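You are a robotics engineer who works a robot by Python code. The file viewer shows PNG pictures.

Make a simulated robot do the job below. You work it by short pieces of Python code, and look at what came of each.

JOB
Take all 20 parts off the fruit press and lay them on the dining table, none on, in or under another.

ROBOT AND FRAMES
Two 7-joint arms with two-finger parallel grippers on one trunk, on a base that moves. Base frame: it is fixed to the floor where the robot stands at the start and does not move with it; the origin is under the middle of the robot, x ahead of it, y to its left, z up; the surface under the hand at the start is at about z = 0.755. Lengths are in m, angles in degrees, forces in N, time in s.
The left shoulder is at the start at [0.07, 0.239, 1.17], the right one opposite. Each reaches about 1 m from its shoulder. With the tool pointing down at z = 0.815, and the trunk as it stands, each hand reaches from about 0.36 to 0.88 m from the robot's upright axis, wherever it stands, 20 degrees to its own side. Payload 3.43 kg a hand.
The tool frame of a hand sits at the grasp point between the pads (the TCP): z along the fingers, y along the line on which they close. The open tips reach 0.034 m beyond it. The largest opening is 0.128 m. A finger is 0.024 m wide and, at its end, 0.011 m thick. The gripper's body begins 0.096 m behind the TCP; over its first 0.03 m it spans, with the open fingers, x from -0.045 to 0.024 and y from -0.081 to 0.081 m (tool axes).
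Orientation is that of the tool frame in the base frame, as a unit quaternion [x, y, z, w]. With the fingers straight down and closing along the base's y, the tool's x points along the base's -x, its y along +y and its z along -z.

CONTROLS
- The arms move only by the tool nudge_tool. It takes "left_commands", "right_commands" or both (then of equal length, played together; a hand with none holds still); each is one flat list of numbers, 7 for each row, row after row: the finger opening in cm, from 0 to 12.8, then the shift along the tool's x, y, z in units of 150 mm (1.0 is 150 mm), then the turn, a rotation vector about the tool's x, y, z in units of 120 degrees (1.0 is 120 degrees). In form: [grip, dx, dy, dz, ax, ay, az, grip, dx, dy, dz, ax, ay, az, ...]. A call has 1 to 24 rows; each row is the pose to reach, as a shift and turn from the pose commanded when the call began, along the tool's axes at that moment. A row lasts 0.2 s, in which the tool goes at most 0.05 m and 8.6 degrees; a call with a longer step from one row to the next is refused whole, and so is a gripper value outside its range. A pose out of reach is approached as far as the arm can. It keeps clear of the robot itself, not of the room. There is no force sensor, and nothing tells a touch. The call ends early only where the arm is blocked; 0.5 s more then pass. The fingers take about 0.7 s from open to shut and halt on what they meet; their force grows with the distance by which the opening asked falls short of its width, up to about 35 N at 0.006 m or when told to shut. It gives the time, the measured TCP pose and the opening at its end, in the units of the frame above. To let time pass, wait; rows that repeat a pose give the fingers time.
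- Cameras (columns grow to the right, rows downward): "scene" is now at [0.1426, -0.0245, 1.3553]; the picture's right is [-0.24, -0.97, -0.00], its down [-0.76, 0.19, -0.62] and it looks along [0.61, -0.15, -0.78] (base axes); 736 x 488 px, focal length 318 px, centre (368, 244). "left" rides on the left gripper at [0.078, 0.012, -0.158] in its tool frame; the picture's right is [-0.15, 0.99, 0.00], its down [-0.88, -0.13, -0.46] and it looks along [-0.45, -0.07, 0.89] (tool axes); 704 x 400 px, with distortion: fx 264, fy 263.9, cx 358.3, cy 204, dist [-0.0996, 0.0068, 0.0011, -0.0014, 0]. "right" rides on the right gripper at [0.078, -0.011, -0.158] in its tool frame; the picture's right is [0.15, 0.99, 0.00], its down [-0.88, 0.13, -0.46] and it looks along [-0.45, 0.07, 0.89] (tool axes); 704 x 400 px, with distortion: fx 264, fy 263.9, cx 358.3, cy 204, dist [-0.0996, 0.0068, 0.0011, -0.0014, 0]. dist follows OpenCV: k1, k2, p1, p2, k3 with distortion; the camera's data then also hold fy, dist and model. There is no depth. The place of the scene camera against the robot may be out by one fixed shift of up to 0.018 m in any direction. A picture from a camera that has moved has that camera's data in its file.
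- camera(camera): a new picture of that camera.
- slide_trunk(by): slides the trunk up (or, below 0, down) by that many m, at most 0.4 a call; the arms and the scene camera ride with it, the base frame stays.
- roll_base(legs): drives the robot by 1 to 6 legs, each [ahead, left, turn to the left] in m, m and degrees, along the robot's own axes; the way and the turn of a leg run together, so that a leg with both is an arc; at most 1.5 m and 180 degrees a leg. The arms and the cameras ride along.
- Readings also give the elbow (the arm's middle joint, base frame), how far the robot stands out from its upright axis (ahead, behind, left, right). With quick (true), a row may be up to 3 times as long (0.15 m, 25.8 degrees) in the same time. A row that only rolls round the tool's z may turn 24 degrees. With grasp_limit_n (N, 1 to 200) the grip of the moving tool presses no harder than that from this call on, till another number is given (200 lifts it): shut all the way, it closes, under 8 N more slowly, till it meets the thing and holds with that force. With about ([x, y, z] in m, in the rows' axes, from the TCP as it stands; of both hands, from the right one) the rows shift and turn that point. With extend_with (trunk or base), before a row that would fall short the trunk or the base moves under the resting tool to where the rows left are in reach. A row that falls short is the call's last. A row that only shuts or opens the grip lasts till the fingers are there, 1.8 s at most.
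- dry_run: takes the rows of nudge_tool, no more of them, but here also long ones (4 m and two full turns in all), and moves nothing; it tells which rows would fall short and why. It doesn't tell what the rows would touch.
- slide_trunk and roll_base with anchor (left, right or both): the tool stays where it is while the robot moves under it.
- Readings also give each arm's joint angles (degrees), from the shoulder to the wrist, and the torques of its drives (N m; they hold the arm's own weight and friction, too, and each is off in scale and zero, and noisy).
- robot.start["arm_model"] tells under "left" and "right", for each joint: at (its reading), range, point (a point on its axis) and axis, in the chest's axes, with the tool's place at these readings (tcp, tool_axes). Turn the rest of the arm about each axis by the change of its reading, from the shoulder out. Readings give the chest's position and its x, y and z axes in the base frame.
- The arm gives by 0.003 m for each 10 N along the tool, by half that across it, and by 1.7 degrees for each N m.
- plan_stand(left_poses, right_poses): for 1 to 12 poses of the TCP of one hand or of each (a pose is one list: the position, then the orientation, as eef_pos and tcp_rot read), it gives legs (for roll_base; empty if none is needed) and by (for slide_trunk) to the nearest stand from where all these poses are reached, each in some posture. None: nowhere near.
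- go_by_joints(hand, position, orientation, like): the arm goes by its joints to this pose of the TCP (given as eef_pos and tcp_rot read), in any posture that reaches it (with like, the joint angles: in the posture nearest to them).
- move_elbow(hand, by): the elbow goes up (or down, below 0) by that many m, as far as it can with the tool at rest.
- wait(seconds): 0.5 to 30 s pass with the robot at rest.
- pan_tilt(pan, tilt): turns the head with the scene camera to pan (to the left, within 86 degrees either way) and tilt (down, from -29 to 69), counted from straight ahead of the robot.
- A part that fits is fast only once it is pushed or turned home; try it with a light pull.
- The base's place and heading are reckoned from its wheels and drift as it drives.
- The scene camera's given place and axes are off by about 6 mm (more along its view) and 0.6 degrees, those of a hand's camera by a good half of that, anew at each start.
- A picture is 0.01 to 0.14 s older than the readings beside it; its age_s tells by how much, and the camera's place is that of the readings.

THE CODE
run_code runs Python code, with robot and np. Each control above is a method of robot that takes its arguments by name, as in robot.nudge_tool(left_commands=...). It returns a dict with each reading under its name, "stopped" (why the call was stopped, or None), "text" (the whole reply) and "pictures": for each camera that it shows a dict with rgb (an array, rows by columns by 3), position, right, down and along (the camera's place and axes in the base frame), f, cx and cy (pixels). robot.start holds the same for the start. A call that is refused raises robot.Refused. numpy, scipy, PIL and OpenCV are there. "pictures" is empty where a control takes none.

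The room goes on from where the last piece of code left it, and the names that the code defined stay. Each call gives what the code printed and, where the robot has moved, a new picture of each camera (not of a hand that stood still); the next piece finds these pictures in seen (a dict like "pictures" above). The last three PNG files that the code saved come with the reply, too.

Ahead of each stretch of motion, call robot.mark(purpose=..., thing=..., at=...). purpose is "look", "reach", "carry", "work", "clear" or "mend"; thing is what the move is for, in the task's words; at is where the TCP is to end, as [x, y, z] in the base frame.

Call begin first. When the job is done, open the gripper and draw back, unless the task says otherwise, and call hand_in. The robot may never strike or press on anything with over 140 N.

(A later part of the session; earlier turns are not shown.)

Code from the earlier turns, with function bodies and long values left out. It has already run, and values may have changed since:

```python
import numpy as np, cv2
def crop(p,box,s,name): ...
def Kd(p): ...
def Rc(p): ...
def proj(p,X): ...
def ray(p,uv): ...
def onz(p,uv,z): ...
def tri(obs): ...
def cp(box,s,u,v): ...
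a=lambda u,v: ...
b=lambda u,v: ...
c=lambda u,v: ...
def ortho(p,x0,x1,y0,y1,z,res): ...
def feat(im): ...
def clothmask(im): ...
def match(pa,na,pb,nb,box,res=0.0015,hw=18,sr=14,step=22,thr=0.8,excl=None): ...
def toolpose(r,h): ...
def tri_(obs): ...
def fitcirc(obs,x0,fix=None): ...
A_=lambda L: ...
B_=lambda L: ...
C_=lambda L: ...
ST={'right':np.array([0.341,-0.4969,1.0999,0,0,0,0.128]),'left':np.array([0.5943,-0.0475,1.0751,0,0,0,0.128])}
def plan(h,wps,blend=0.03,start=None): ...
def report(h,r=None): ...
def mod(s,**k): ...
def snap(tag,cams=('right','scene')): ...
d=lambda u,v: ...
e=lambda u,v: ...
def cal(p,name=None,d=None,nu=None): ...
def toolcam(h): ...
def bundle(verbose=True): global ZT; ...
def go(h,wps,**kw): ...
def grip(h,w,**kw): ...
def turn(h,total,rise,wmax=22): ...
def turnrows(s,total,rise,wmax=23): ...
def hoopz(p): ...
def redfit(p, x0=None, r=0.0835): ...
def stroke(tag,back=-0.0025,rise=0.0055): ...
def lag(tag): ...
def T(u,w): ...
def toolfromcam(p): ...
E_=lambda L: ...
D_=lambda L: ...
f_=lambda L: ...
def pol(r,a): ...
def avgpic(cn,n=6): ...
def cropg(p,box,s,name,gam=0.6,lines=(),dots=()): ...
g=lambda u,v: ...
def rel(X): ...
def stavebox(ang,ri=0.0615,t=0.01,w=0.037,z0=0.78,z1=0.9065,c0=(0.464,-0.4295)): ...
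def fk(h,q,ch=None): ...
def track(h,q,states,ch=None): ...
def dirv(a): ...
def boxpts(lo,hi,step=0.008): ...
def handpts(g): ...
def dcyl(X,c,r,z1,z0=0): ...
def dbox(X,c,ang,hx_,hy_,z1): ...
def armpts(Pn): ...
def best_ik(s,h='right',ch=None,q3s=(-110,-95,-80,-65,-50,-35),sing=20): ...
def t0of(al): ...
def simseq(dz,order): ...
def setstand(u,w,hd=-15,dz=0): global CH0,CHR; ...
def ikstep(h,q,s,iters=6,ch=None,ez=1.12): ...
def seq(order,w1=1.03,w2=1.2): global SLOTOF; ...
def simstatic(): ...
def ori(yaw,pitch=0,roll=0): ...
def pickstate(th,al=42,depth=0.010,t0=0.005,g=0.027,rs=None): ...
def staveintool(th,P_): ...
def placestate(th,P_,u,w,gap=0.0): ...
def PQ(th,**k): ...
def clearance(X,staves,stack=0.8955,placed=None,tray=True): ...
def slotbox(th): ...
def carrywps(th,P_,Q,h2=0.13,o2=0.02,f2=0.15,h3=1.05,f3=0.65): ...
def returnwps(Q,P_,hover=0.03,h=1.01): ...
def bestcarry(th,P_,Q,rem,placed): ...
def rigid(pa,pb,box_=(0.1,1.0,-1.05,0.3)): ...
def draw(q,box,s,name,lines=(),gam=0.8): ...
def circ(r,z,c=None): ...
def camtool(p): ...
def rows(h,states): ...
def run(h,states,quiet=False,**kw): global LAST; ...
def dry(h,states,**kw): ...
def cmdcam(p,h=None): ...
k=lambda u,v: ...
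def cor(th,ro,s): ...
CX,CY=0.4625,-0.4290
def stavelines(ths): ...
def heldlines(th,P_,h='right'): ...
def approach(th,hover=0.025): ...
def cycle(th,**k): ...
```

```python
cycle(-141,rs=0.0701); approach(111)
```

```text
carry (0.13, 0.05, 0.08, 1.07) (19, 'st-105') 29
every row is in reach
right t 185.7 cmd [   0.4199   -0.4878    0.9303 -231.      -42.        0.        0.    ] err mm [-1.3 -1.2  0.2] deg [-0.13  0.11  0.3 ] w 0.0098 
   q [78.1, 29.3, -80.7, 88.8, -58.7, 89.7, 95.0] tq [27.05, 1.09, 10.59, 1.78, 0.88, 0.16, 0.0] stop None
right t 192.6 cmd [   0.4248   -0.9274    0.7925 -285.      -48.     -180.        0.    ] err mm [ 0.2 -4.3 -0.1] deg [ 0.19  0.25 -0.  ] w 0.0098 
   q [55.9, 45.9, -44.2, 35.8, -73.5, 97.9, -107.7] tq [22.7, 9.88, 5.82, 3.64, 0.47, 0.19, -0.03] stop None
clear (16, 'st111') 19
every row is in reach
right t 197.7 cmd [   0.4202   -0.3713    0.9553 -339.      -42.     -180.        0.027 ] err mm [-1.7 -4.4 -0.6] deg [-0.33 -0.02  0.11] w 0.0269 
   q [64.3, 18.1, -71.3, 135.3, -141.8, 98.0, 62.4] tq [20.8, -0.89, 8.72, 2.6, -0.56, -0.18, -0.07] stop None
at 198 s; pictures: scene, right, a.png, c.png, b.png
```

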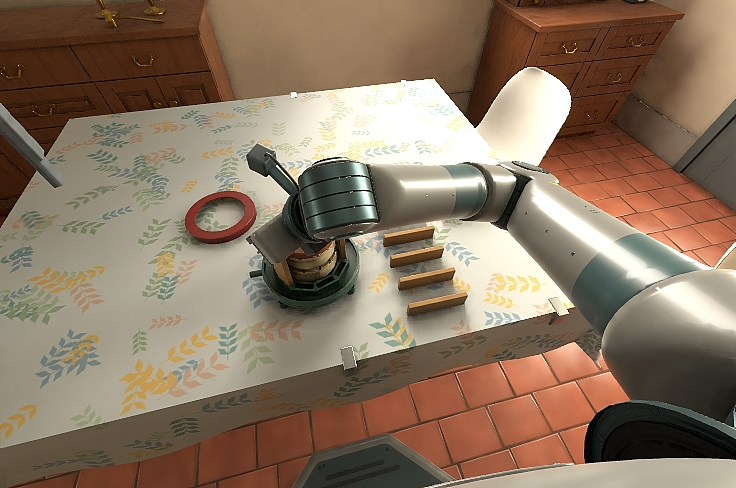

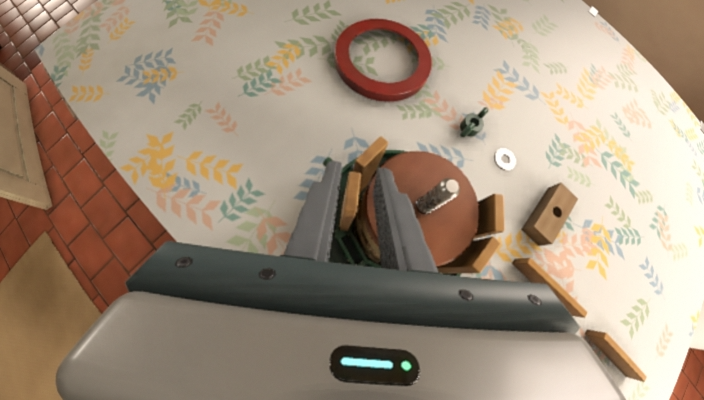

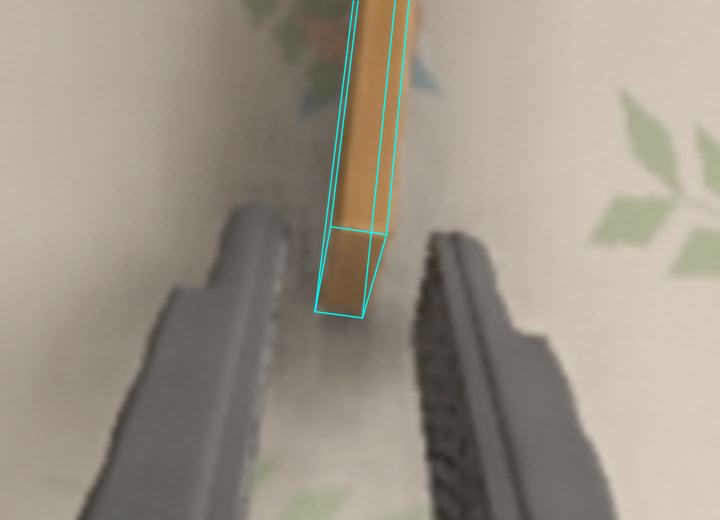

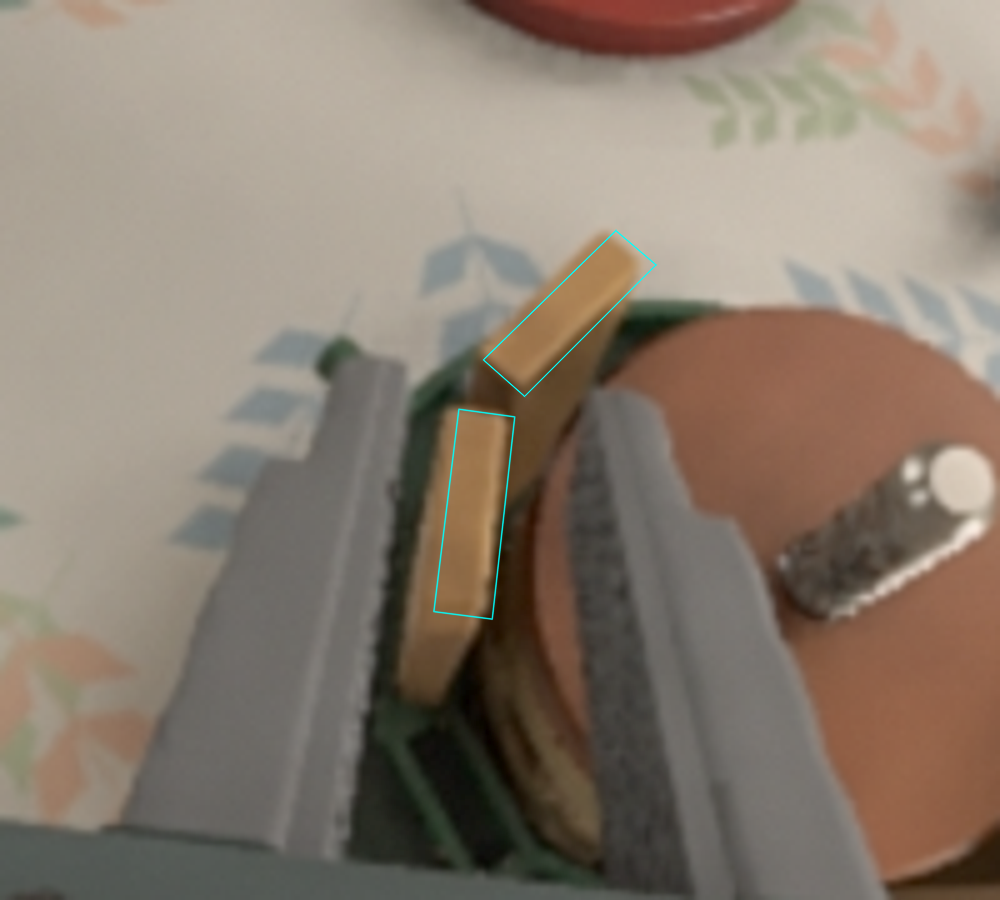

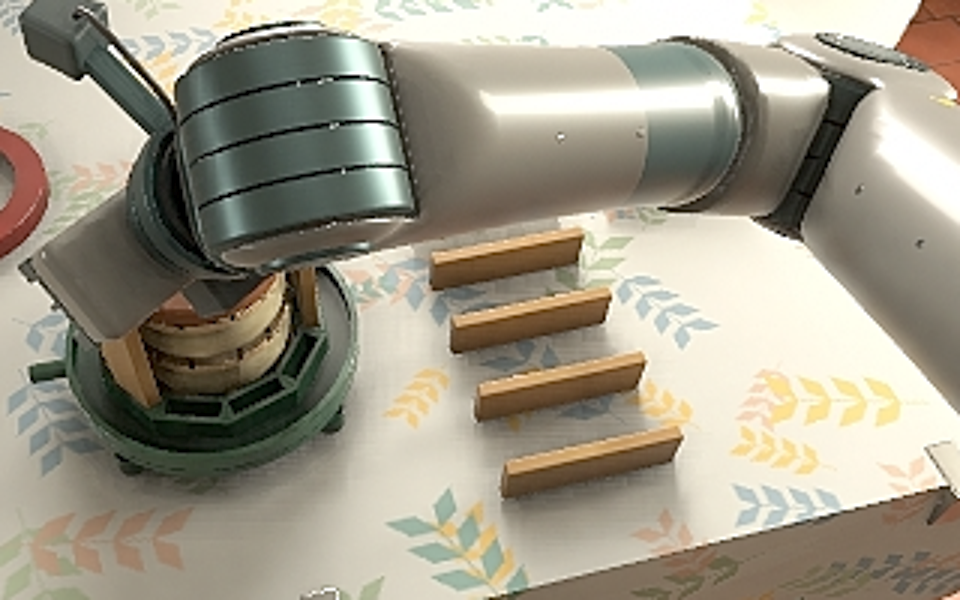

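```python
cycle(111,rs=0.0703); approach(75)
```

```text
carry (0.09, 0.05, 0.2, 1.03) (25, 'stack') 29
every row is in reach
right t 199.9 cmd [   0.4197   -0.3701    0.9303 -339.      -42.     -180.        0.    ] err mm [-0.9 -1.1  0.3] deg [-0.16  0.01  0.29] w 0.0096 
   q [62.3, 18.8, -73.8, 134.7, -145.1, 95.8, 62.2] tq [20.42, -0.3, 9.29, 4.11, -0.67, -0.27, 0.02] stop None
right t 207.2 cmd [   0.365    -0.9109    0.7925 -285.      -48.        0.        0.    ] err mm [-1.  -2.  -0.2] deg [ 0.03 -0.12  0.27] w 0.0096 
   q [39.0, 53.2, -29.1, 58.6, -74.3, 96.1, 81.7] tq [18.17, 14.93, 8.72, 5.1, 1.03, 0.23, -0.01] stop None
clear (16, 'st75') 20
every row is in reach
right t 213.0 cmd [   0.4985   -0.3672    0.9553 -195.      -42.        0.        0.027 ] err mm [ 0.9 -3.4 -0.2] deg [ 0.09 -0.06  0.19] w 0.0266 
   q [90.4, -5.8, -98.6, 45.6, -50.3, 109.9, 54.8] tq [30.11, -0.89, 7.54, -0.41, 0.57, 0.67, -0.13] stop None
at 213 s; pictures: scene, right, a.png, c.png, b.png
```

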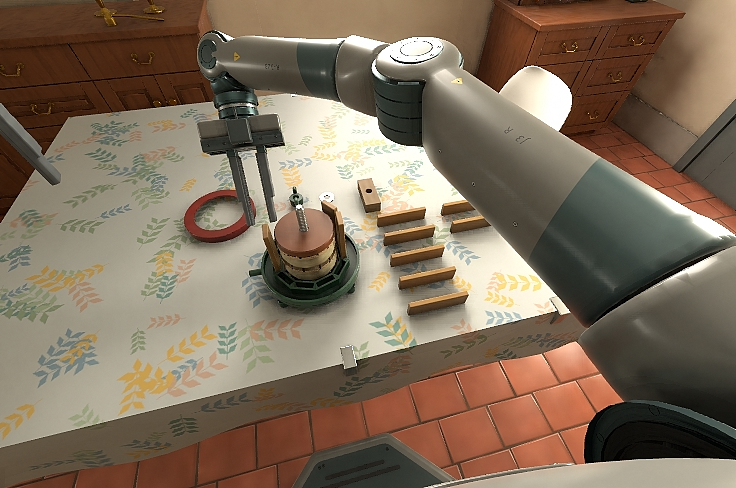

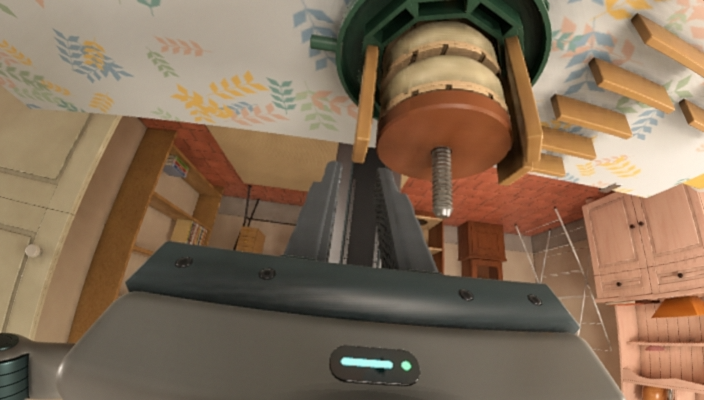

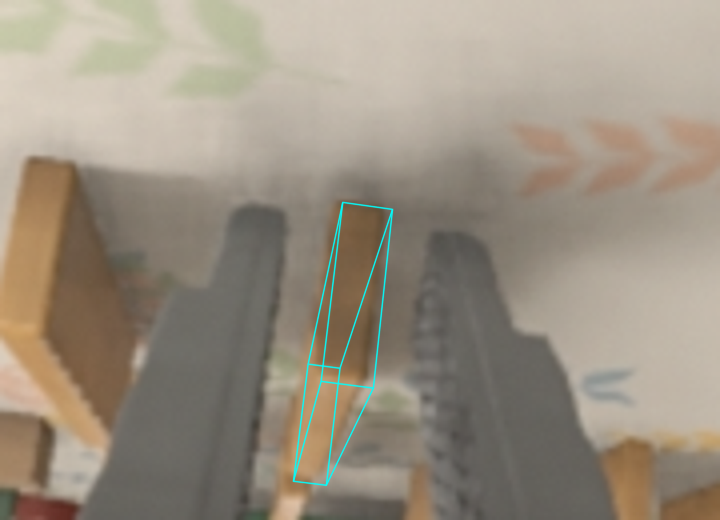

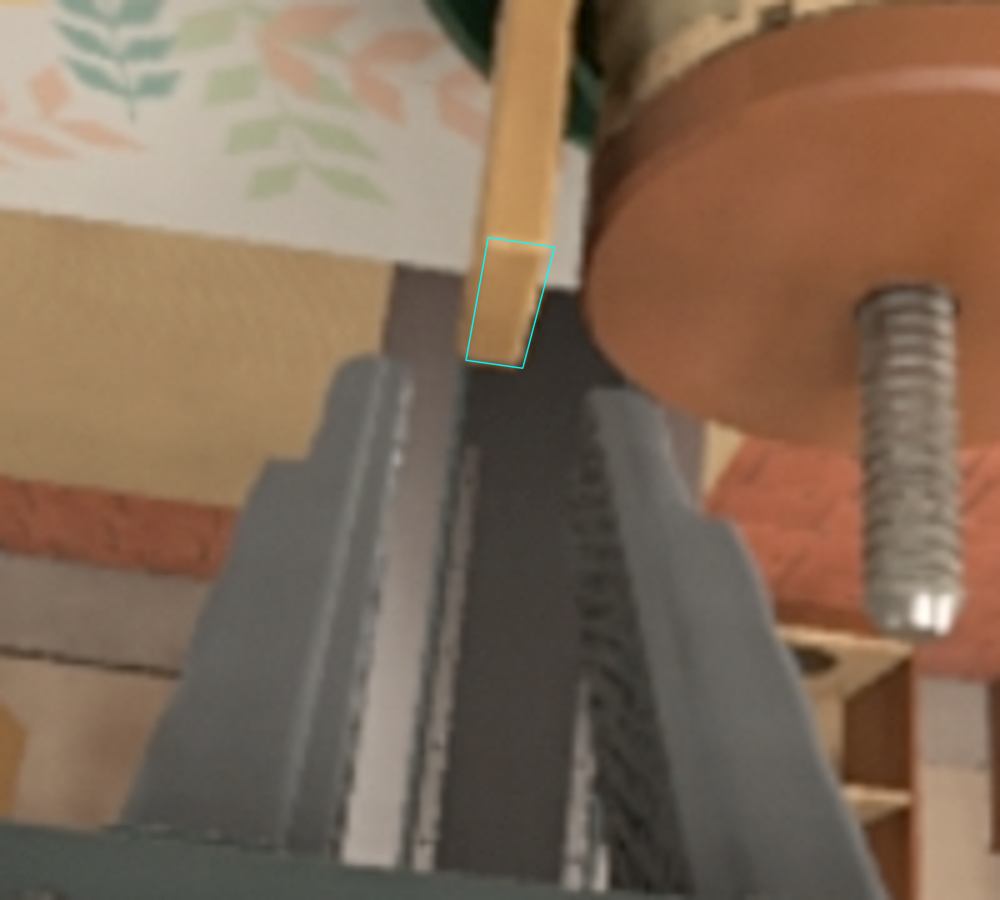

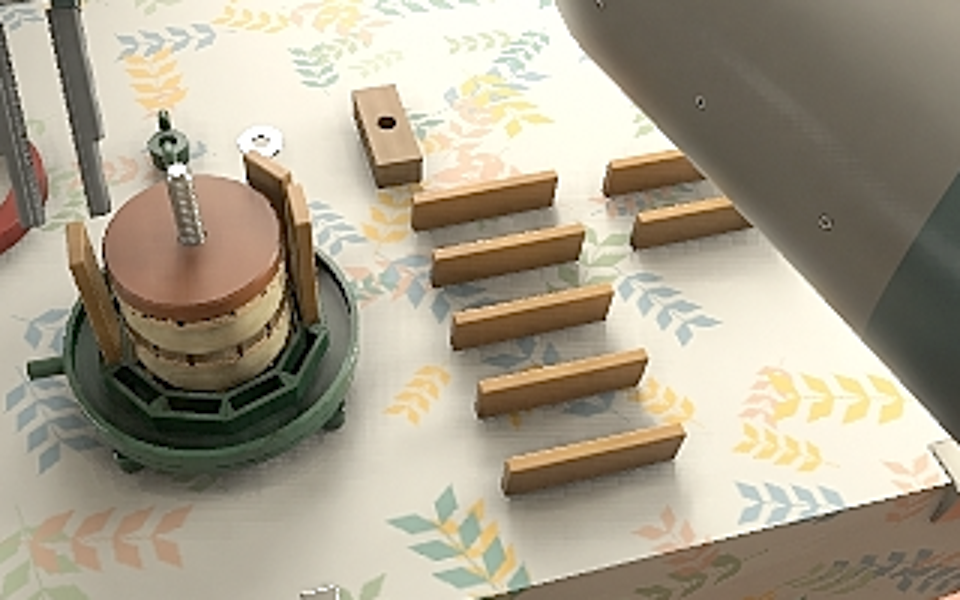

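```python
side75=avgpic('right'); side75c=cmdcam(side75)
cycle(75,rs=0.0696); approach(-69)
```

```text
carry (0.13, 0.05, 0.2, 1.07) (22, 'spindle') 29
every row is in reach
right t 215.3 cmd [   0.4987   -0.3666    0.9303 -195.      -42.        0.        0.    ] err mm [-0.4 -2.3 -0.1] deg [-0.05  0.21  0.38] w 0.0099 
   q [88.3, -6.6, -99.5, 44.0, -51.7, 109.1, 53.3] tq [30.09, -1.43, 7.09, -0.07, 0.55, 0.63, -0.11] stop None
right t 222.0 cmd [   0.3052   -0.8944    0.7925 -285.      -48.     -180.        0.    ] err mm [-0.9 -2.6 -0. ] deg [-0.12  0.07 -0.09] w 0.0099 
   q [44.5, 69.5, -60.2, 72.9, -51.0, 77.9, -102.5] tq [13.56, 15.17, 9.56, 0.9, 0.58, 0.33, -0.06] stop None
clear (16, 'st-69') 17
every row is in reach
right t 227.8 cmd [   0.4696   -0.5002    0.9553 -339.      -42.     -180.        0.027 ] err mm [ 1.4 -0.2 -0.7] deg [-0.09 -0.23 -0.06] w 0.0271 
   q [67.9, 37.5, -70.0, 129.6, -132.5, 78.3, 50.2] tq [20.98, 2.16, 10.2, 2.15, -0.44, -0.35, -0.16] stop None
at 228 s; pictures: scene, right, a.png, c.png, b.png
```

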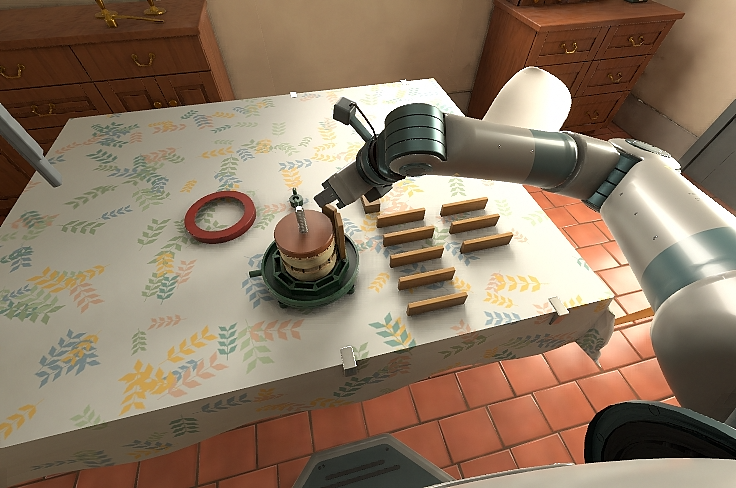

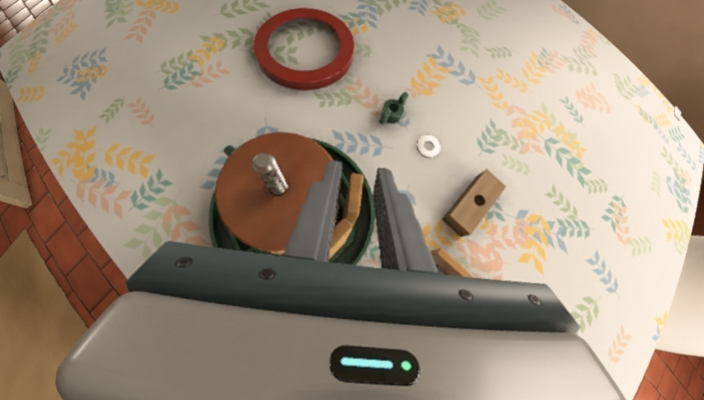

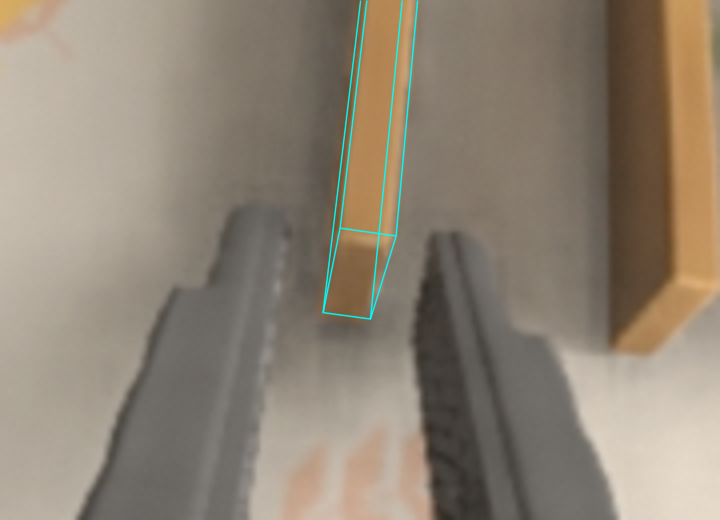

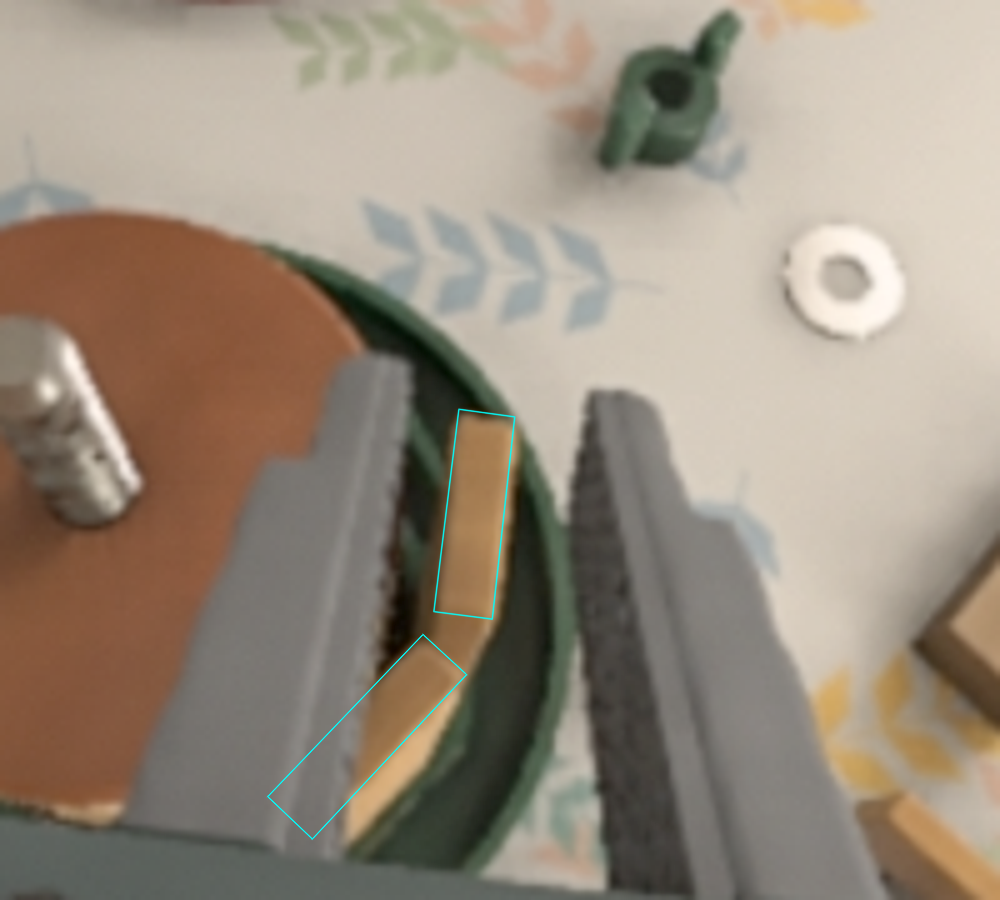

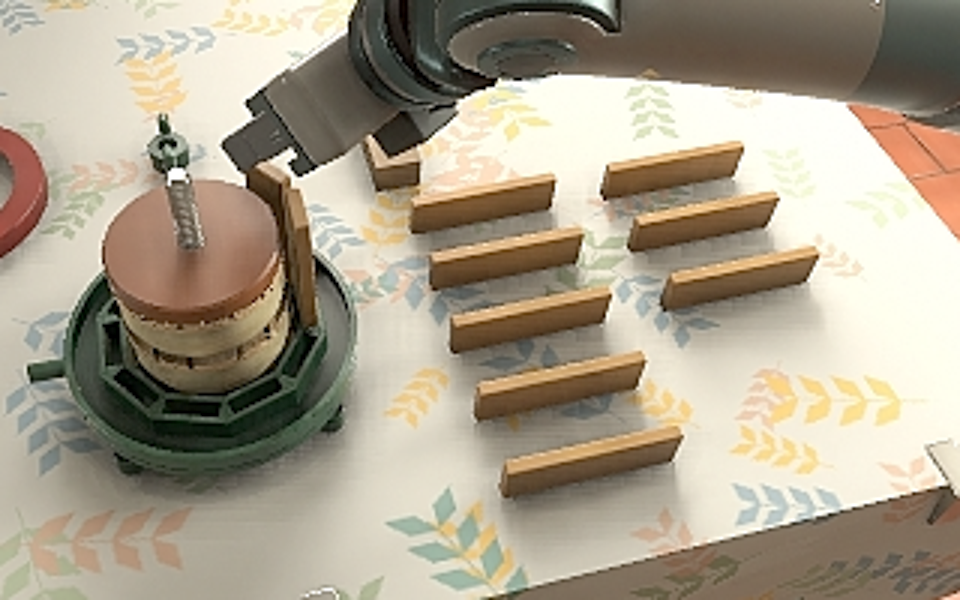

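```python
cycle(-69,rs=0.0695); approach(-105)
```

```text
carry (0.13, 0.05, 0.08, 1.07) (19, 'st-105') 29
every row is in reach
right t 229.6 cmd [   0.4698   -0.5006    0.9303 -339.      -42.     -180.        0.    ] err mm [-0.2 -0.7  0.5] deg [-0.06 -0.08  0.07] w 0.0099 
   q [65.9, 37.9, -71.9, 129.0, -135.5, 76.1, 50.2] tq [21.46, 1.65, 9.81, 3.05, -0.41, -0.21, -0.07] stop None
right t 237.2 cmd [   0.2454   -0.8779    0.7925 -285.      -48.        0.        0.    ] err mm [ 1.3 -0.4 -0.6] deg [-0.07 -0.06  0.38] w 0.0098 
   q [34.3, 77.2, -56.1, 84.0, -48.1, 72.3, 76.1] tq [12.65, 18.1, 9.64, 1.74, 0.85, 0.38, 0.03] stop None
clear (16, 'st-105') 18
every row is in reach
right t 242.6 cmd [   0.4628   -0.5005    0.9553 -195.      -42.        0.        0.027 ] err mm [-0.2 -1.2 -0.2] deg [ 0.14  0.08 -0.07] w 0.0266 
   q [93.6, 12.2, -104.2, 64.4, -48.3, 106.0, 52.4] tq [30.75, -0.34, 9.14, -0.2, 0.64, 0.6, -0.05] stop None
at 243 s; pictures: scene, right, a.png, c.png, b.png
```

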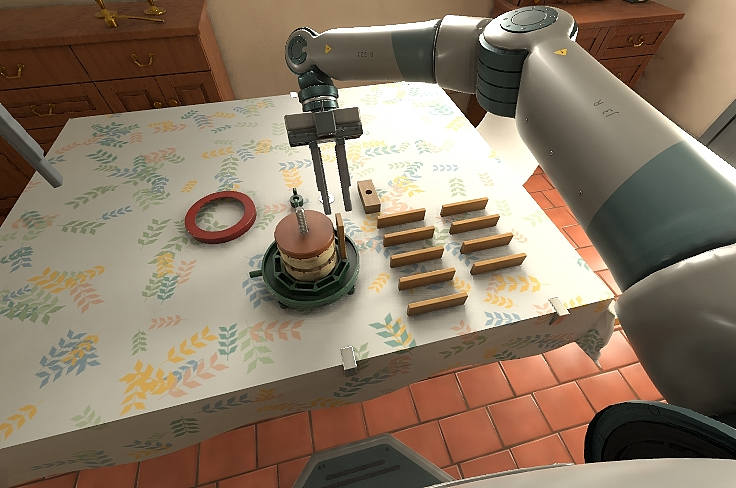

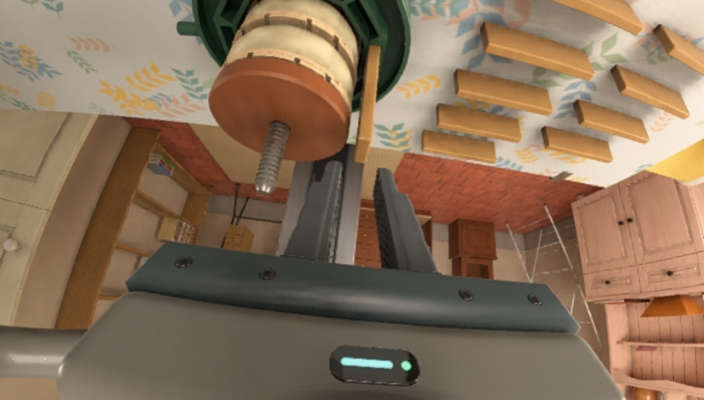

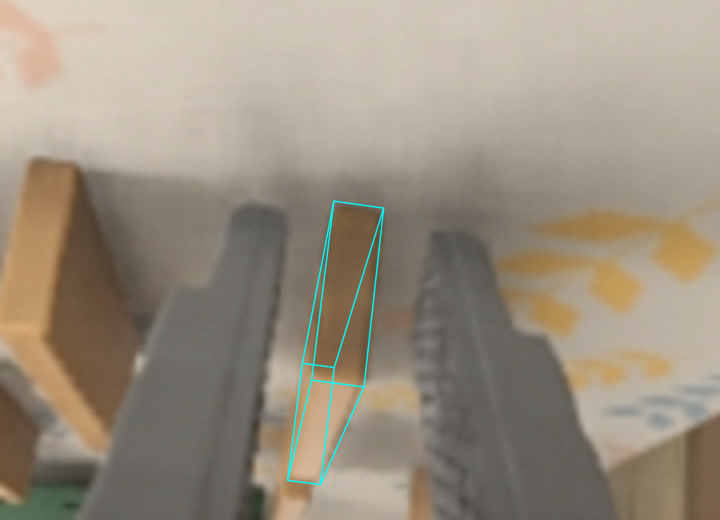

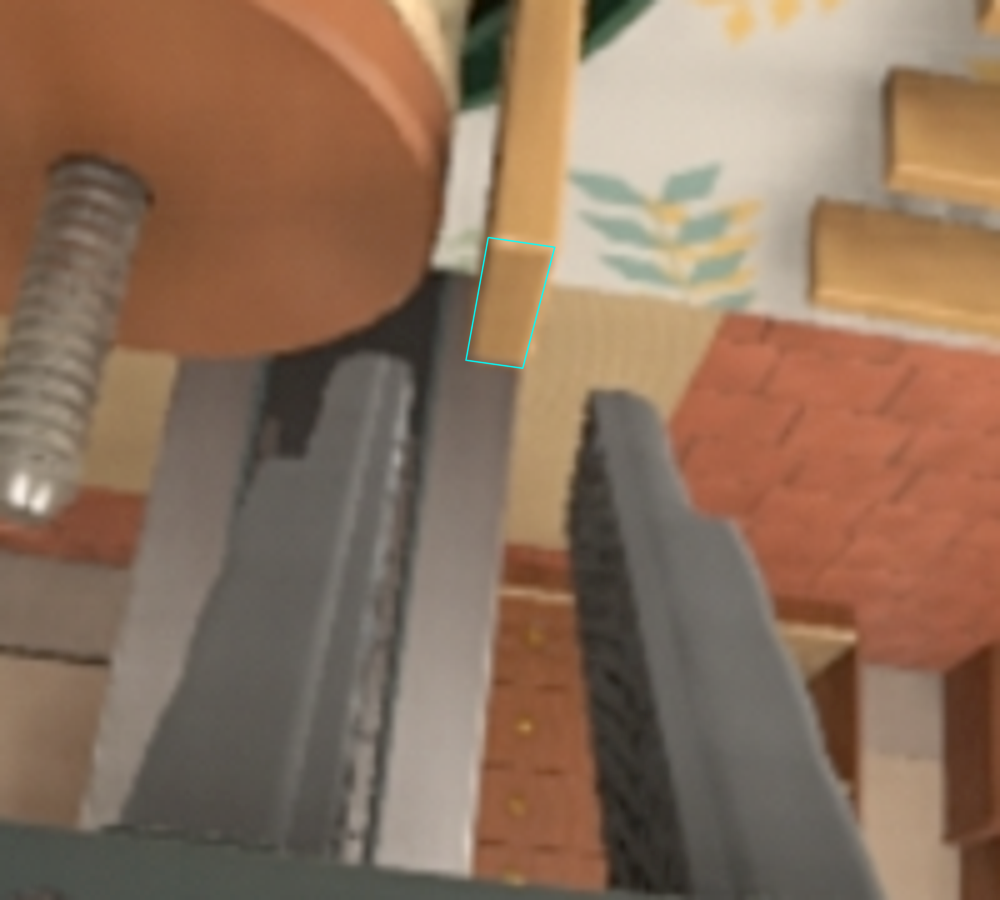

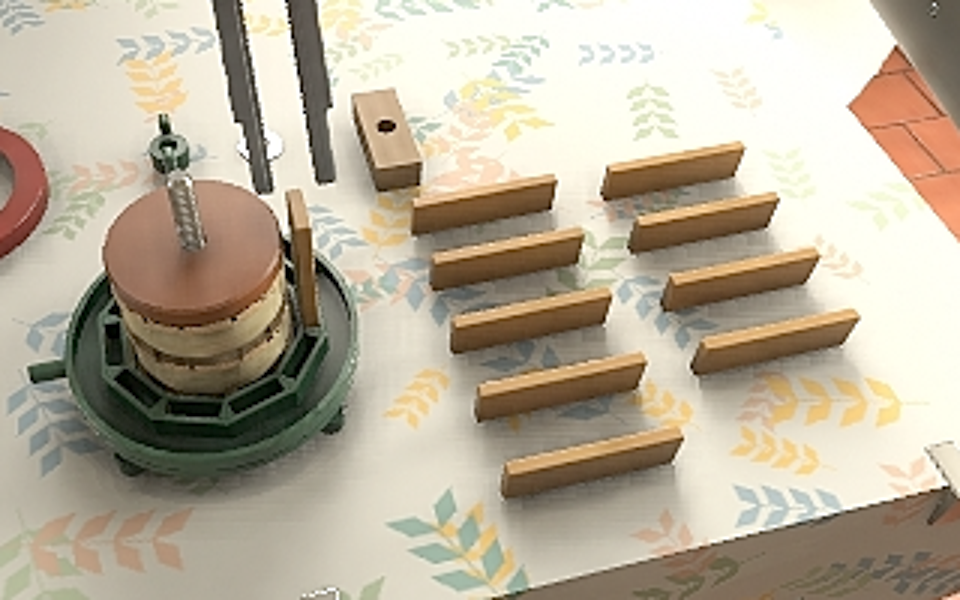

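```python
side105=avgpic('right'); side105c=cmdcam(side105)
cycle(-105,rs=0.0694)
s=ST['right']; z=ori(*s[3:6]).apply([0,0,1])
w1=s.copy(); w1[:3]-=z*0.015; w1[2]+=0.035
w2=mod(w1,z=0.92); 
robot.mark(purpose='clear',thing='stave',at=w2[:3].tolist())
go('right',[(w1,0.025),(w2,0.04)])
sc=avgpic('scene'); lf=avgpic('left')
def gridlines(q):
    return [circ(0.0575,z_) for z_ in (0.88,0.86,0.84,0.82,0.80)]
draw(side75c,(330,0,560,200),5,'a.png')
draw(cal(sc),(240,190,370,320),8,'b.png')
draw(cal(lf),(0,0,200,170),5,'c.png')
```

```text
carry (0.09, 0.05, 0.08, 0.98) (31, 'stack') 26
every row is in reach
right t 244.8 cmd [   0.4627   -0.5009    0.9303 -195.      -42.        0.        0.    ] err mm [ 0.2 -0.8  0. ] deg [ 0.02  0.35 -0.14] w 0.0095 
   q [91.6, 11.8, -104.9, 63.4, -49.7, 105.0, 51.2] tq [29.61, -1.08, 8.63, -0.64, 0.74, 0.77, -0.05] stop None
right t 251.8 cmd [   0.1857   -0.8615    0.7925 -285.      -48.     -180.        0.    ] err mm [ 0.3 -2.1 -0.2] deg [ 0.06 -0.17 -0.02] w 0.0095 
   q [51.5, 86.1, -84.9, 93.1, -39.1, 62.8, -111.8] tq [8.62, 14.74, 9.15, 0.97, 0.93, 0.49, -0.05] stop None
right t 254.5 cmd [   0.1828   -0.8722    0.92   -285.      -48.     -180.        0.027 ] err mm [ 0.7 -2.1 -1.9] deg [ 0.07 -0.11 -0.17] w 0.0265 
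   q [57.9, 93.5, -75.1, 99.2, -40.6, 74.1, -99.4] tq [7.11, 11.92, 10.01, 0.15, 0.97, 0.24, -0.01] stop None
at 254 s; pictures: scene, right, a.png, b.png, c.png
```

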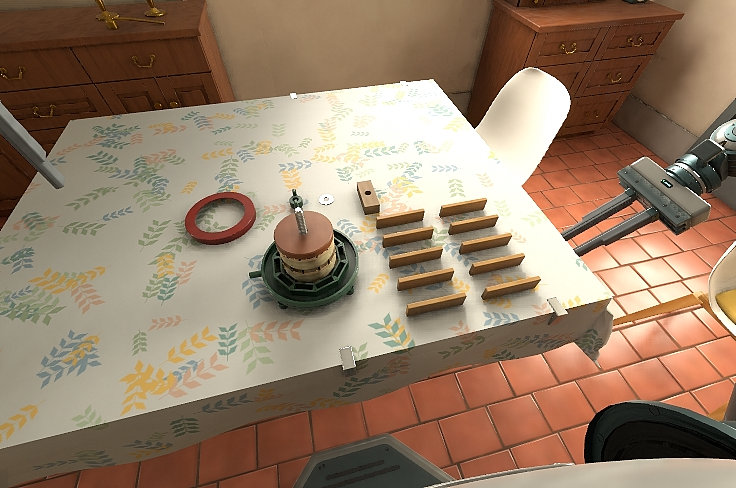

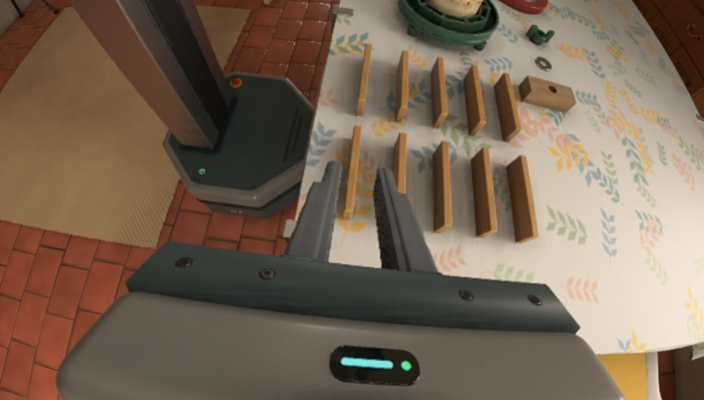

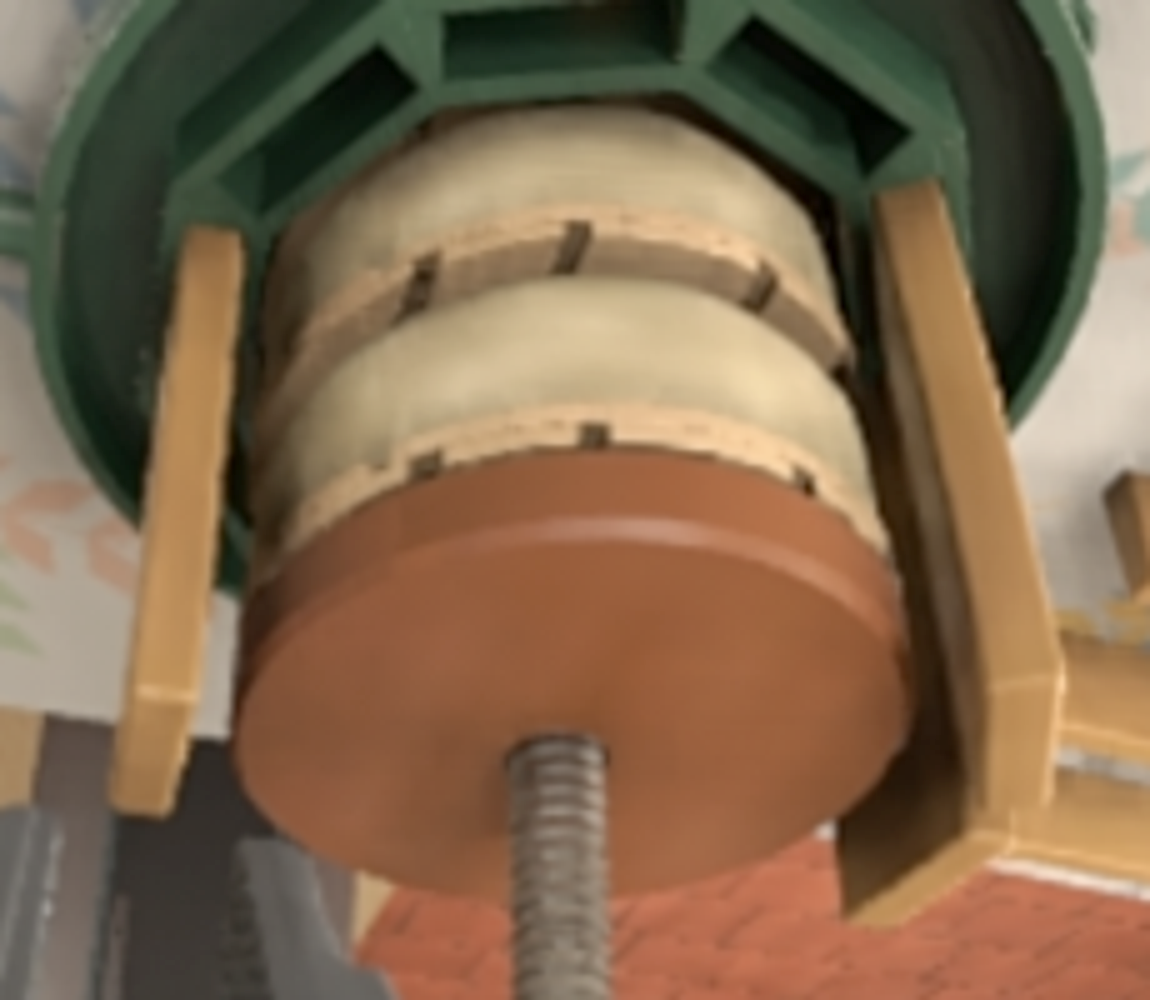

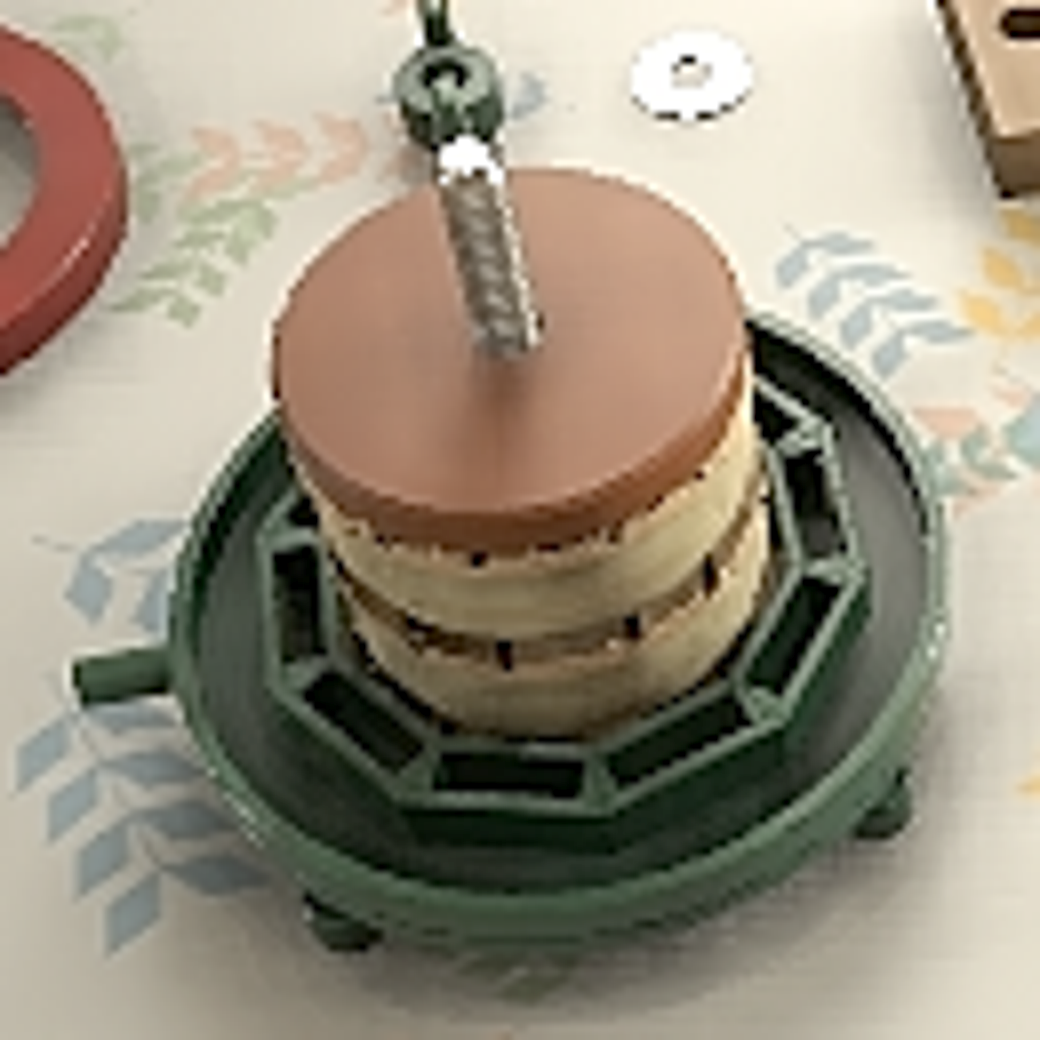

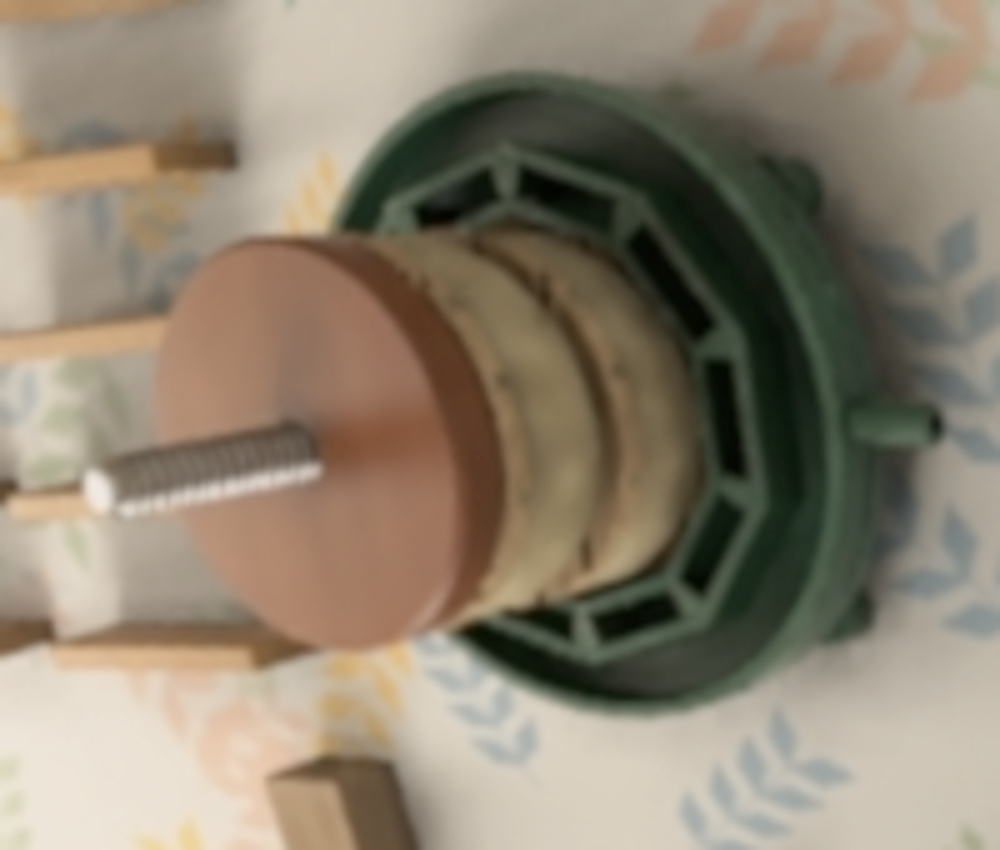

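```python
def oncyl(q,uv,r,c_=None):
    c_=np.array([CX,CY]) if c_ is None else np.array(c_)
    v_=ray(q,uv)[0]; p=q['position']; d_=p[:2]-c_; A=v_[:2]@v_[:2]; B=d_@v_[:2]; D=B*B-A*(d_@d_-r*r)
    if D<0: return None
    return p+v_*(-B-np.sqrt(D))/A
def tangent_r(q,uv):
    v_=ray(q,uv)[0]; p=q['position']; d_=p[:2]-[CX,CY]; t_=-(d_@v_[:2])/(v_[:2]@v_[:2]); X=p+v_*t_; return np.round([np.hypot(X[0]-CX,X[1]-CY),X[2]],4)
k=lambda u,v:cp((330,0),5,u,v)
print('silhouettes plate',tangent_r(side75c,k(236,680)),tangent_r(side75c,k(908,640)),'cake1',tangent_r(side75c,k(248,490)),tangent_r(side75c,k(866,440)),'cake2',tangent_r(side75c,k(265,290)),tangent_r(side75c,k(826,260)))
for nm,v_ in (('plate top',545),('bevel',515),('plate bot',447),('rack1 bot',405),('cake1 bot',275),('rack2 top',235),('rack2 bot',205),('cake2 low',105)):
    print(nm,[np.round(oncyl(side75c,k(610,v_),r_)[2],4) for r_ in (0.055,0.057)])
print('pocket ring',[tri([(side75c,k(*a_)),(cal(sc),cp((240,190),8,*b_))]) for a_,b_ in ()])
print('ring top, by radius 0.0625/0.0795',oncyl(side75c,k(435,105),0.0625),oncyl(side75c,k(675,88),0.0625))
k2=lambda u,v:cp((240,190),8,u,v)
for nm,a_,b_ in (('ring outer 93',(258,530),(765,500)),('ring outer 129',(272,678),(742,325)),('ring outer 165',(410,808),(645,198)),('ring outer 201',(610,815),(510,143)),('ring inner 165',(447,742),(615,240)),('ring inner 129',(333,650),(697,352))):
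    X,r_=tri([(cal(sc),k2(*a_)),(cal(lf),c(*b_))]); print(nm,X,np.hypot(X[0]-0.463,X[1]+0.4318),r_)
L=[circ(0.057,z_) for z_ in (0.8955,0.8815,0.873,0.845,0.837,0.81)]
draw(side75c,(330,0,560,200),5,'a.png',L)
draw(side105c,(180,0,410,200),5,'b.png',L)
rr_=avgpic('right'); draw(cmdcam(rr_),(390,0,510,60),9,'c.png')
```

```text
silhouettes plate [0.0567 0.8846] [0.055 0.887] cake1 [0.0574 0.8414] [0.0543 0.8449] cake2 [0.0572 0.7864] [0.0539 0.7992]
plate top [np.float64(0.897), np.float64(0.8988)]
bevel [np.float64(0.8918), np.float64(0.8937)]
plate bot [np.float64(0.8795), np.float64(0.8815)]
rack1 bot [np.float64(0.8715), np.float64(0.8736)]
cake1 bot [np.float64(0.8442), np.float64(0.8467)]
rack2 top [np.float64(0.8349), np.float64(0.8376)]
rack2 bot [np.float64(0.8277), np.float64(0.8305)]
cake2 low [np.float64(0.8014), np.float64(0.8046)]
pocket ring []
ring top, by radius 0.0625/0.0795 [ 0.5203 -0.4052  0.8044] [ 0.5234 -0.4432  0.8066]
ring outer 93 [ 0.5075 -0.3624  0.8017] 0.08247909237004711 [array([-0.4,  1. ]), array([-0.9,  1.1])]
ring outer 129 [ 0.4574 -0.3489  0.8028] 0.08305128966561975 [array([-0.8,  2. ]), array([-1.8,  2.1])]
ring outer 165 [ 0.4111 -0.3692  0.7958] 0.08127637824796127 [array([-0.2,  0.5]), array([-0.4,  0.5])]
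ring outer 201 [ 0.3829 -0.4113  0.7975] 0.08268244948800077 [array([-0.4,  1.2]), array([-1. ,  1.2])]
ring inner 165 [ 0.4212 -0.3831  0.7997] 0.06413709643894122 [array([-0.4,  1.1]), array([-1. ,  1.2])]
ring inner 129 [ 0.4601 -0.3668  0.802 ] 0.06506073715296366 [array([-0.5,  1.2]), array([-1.1,  1.3])]
at 254 s; pictures: a.png, b.png, c.png
```

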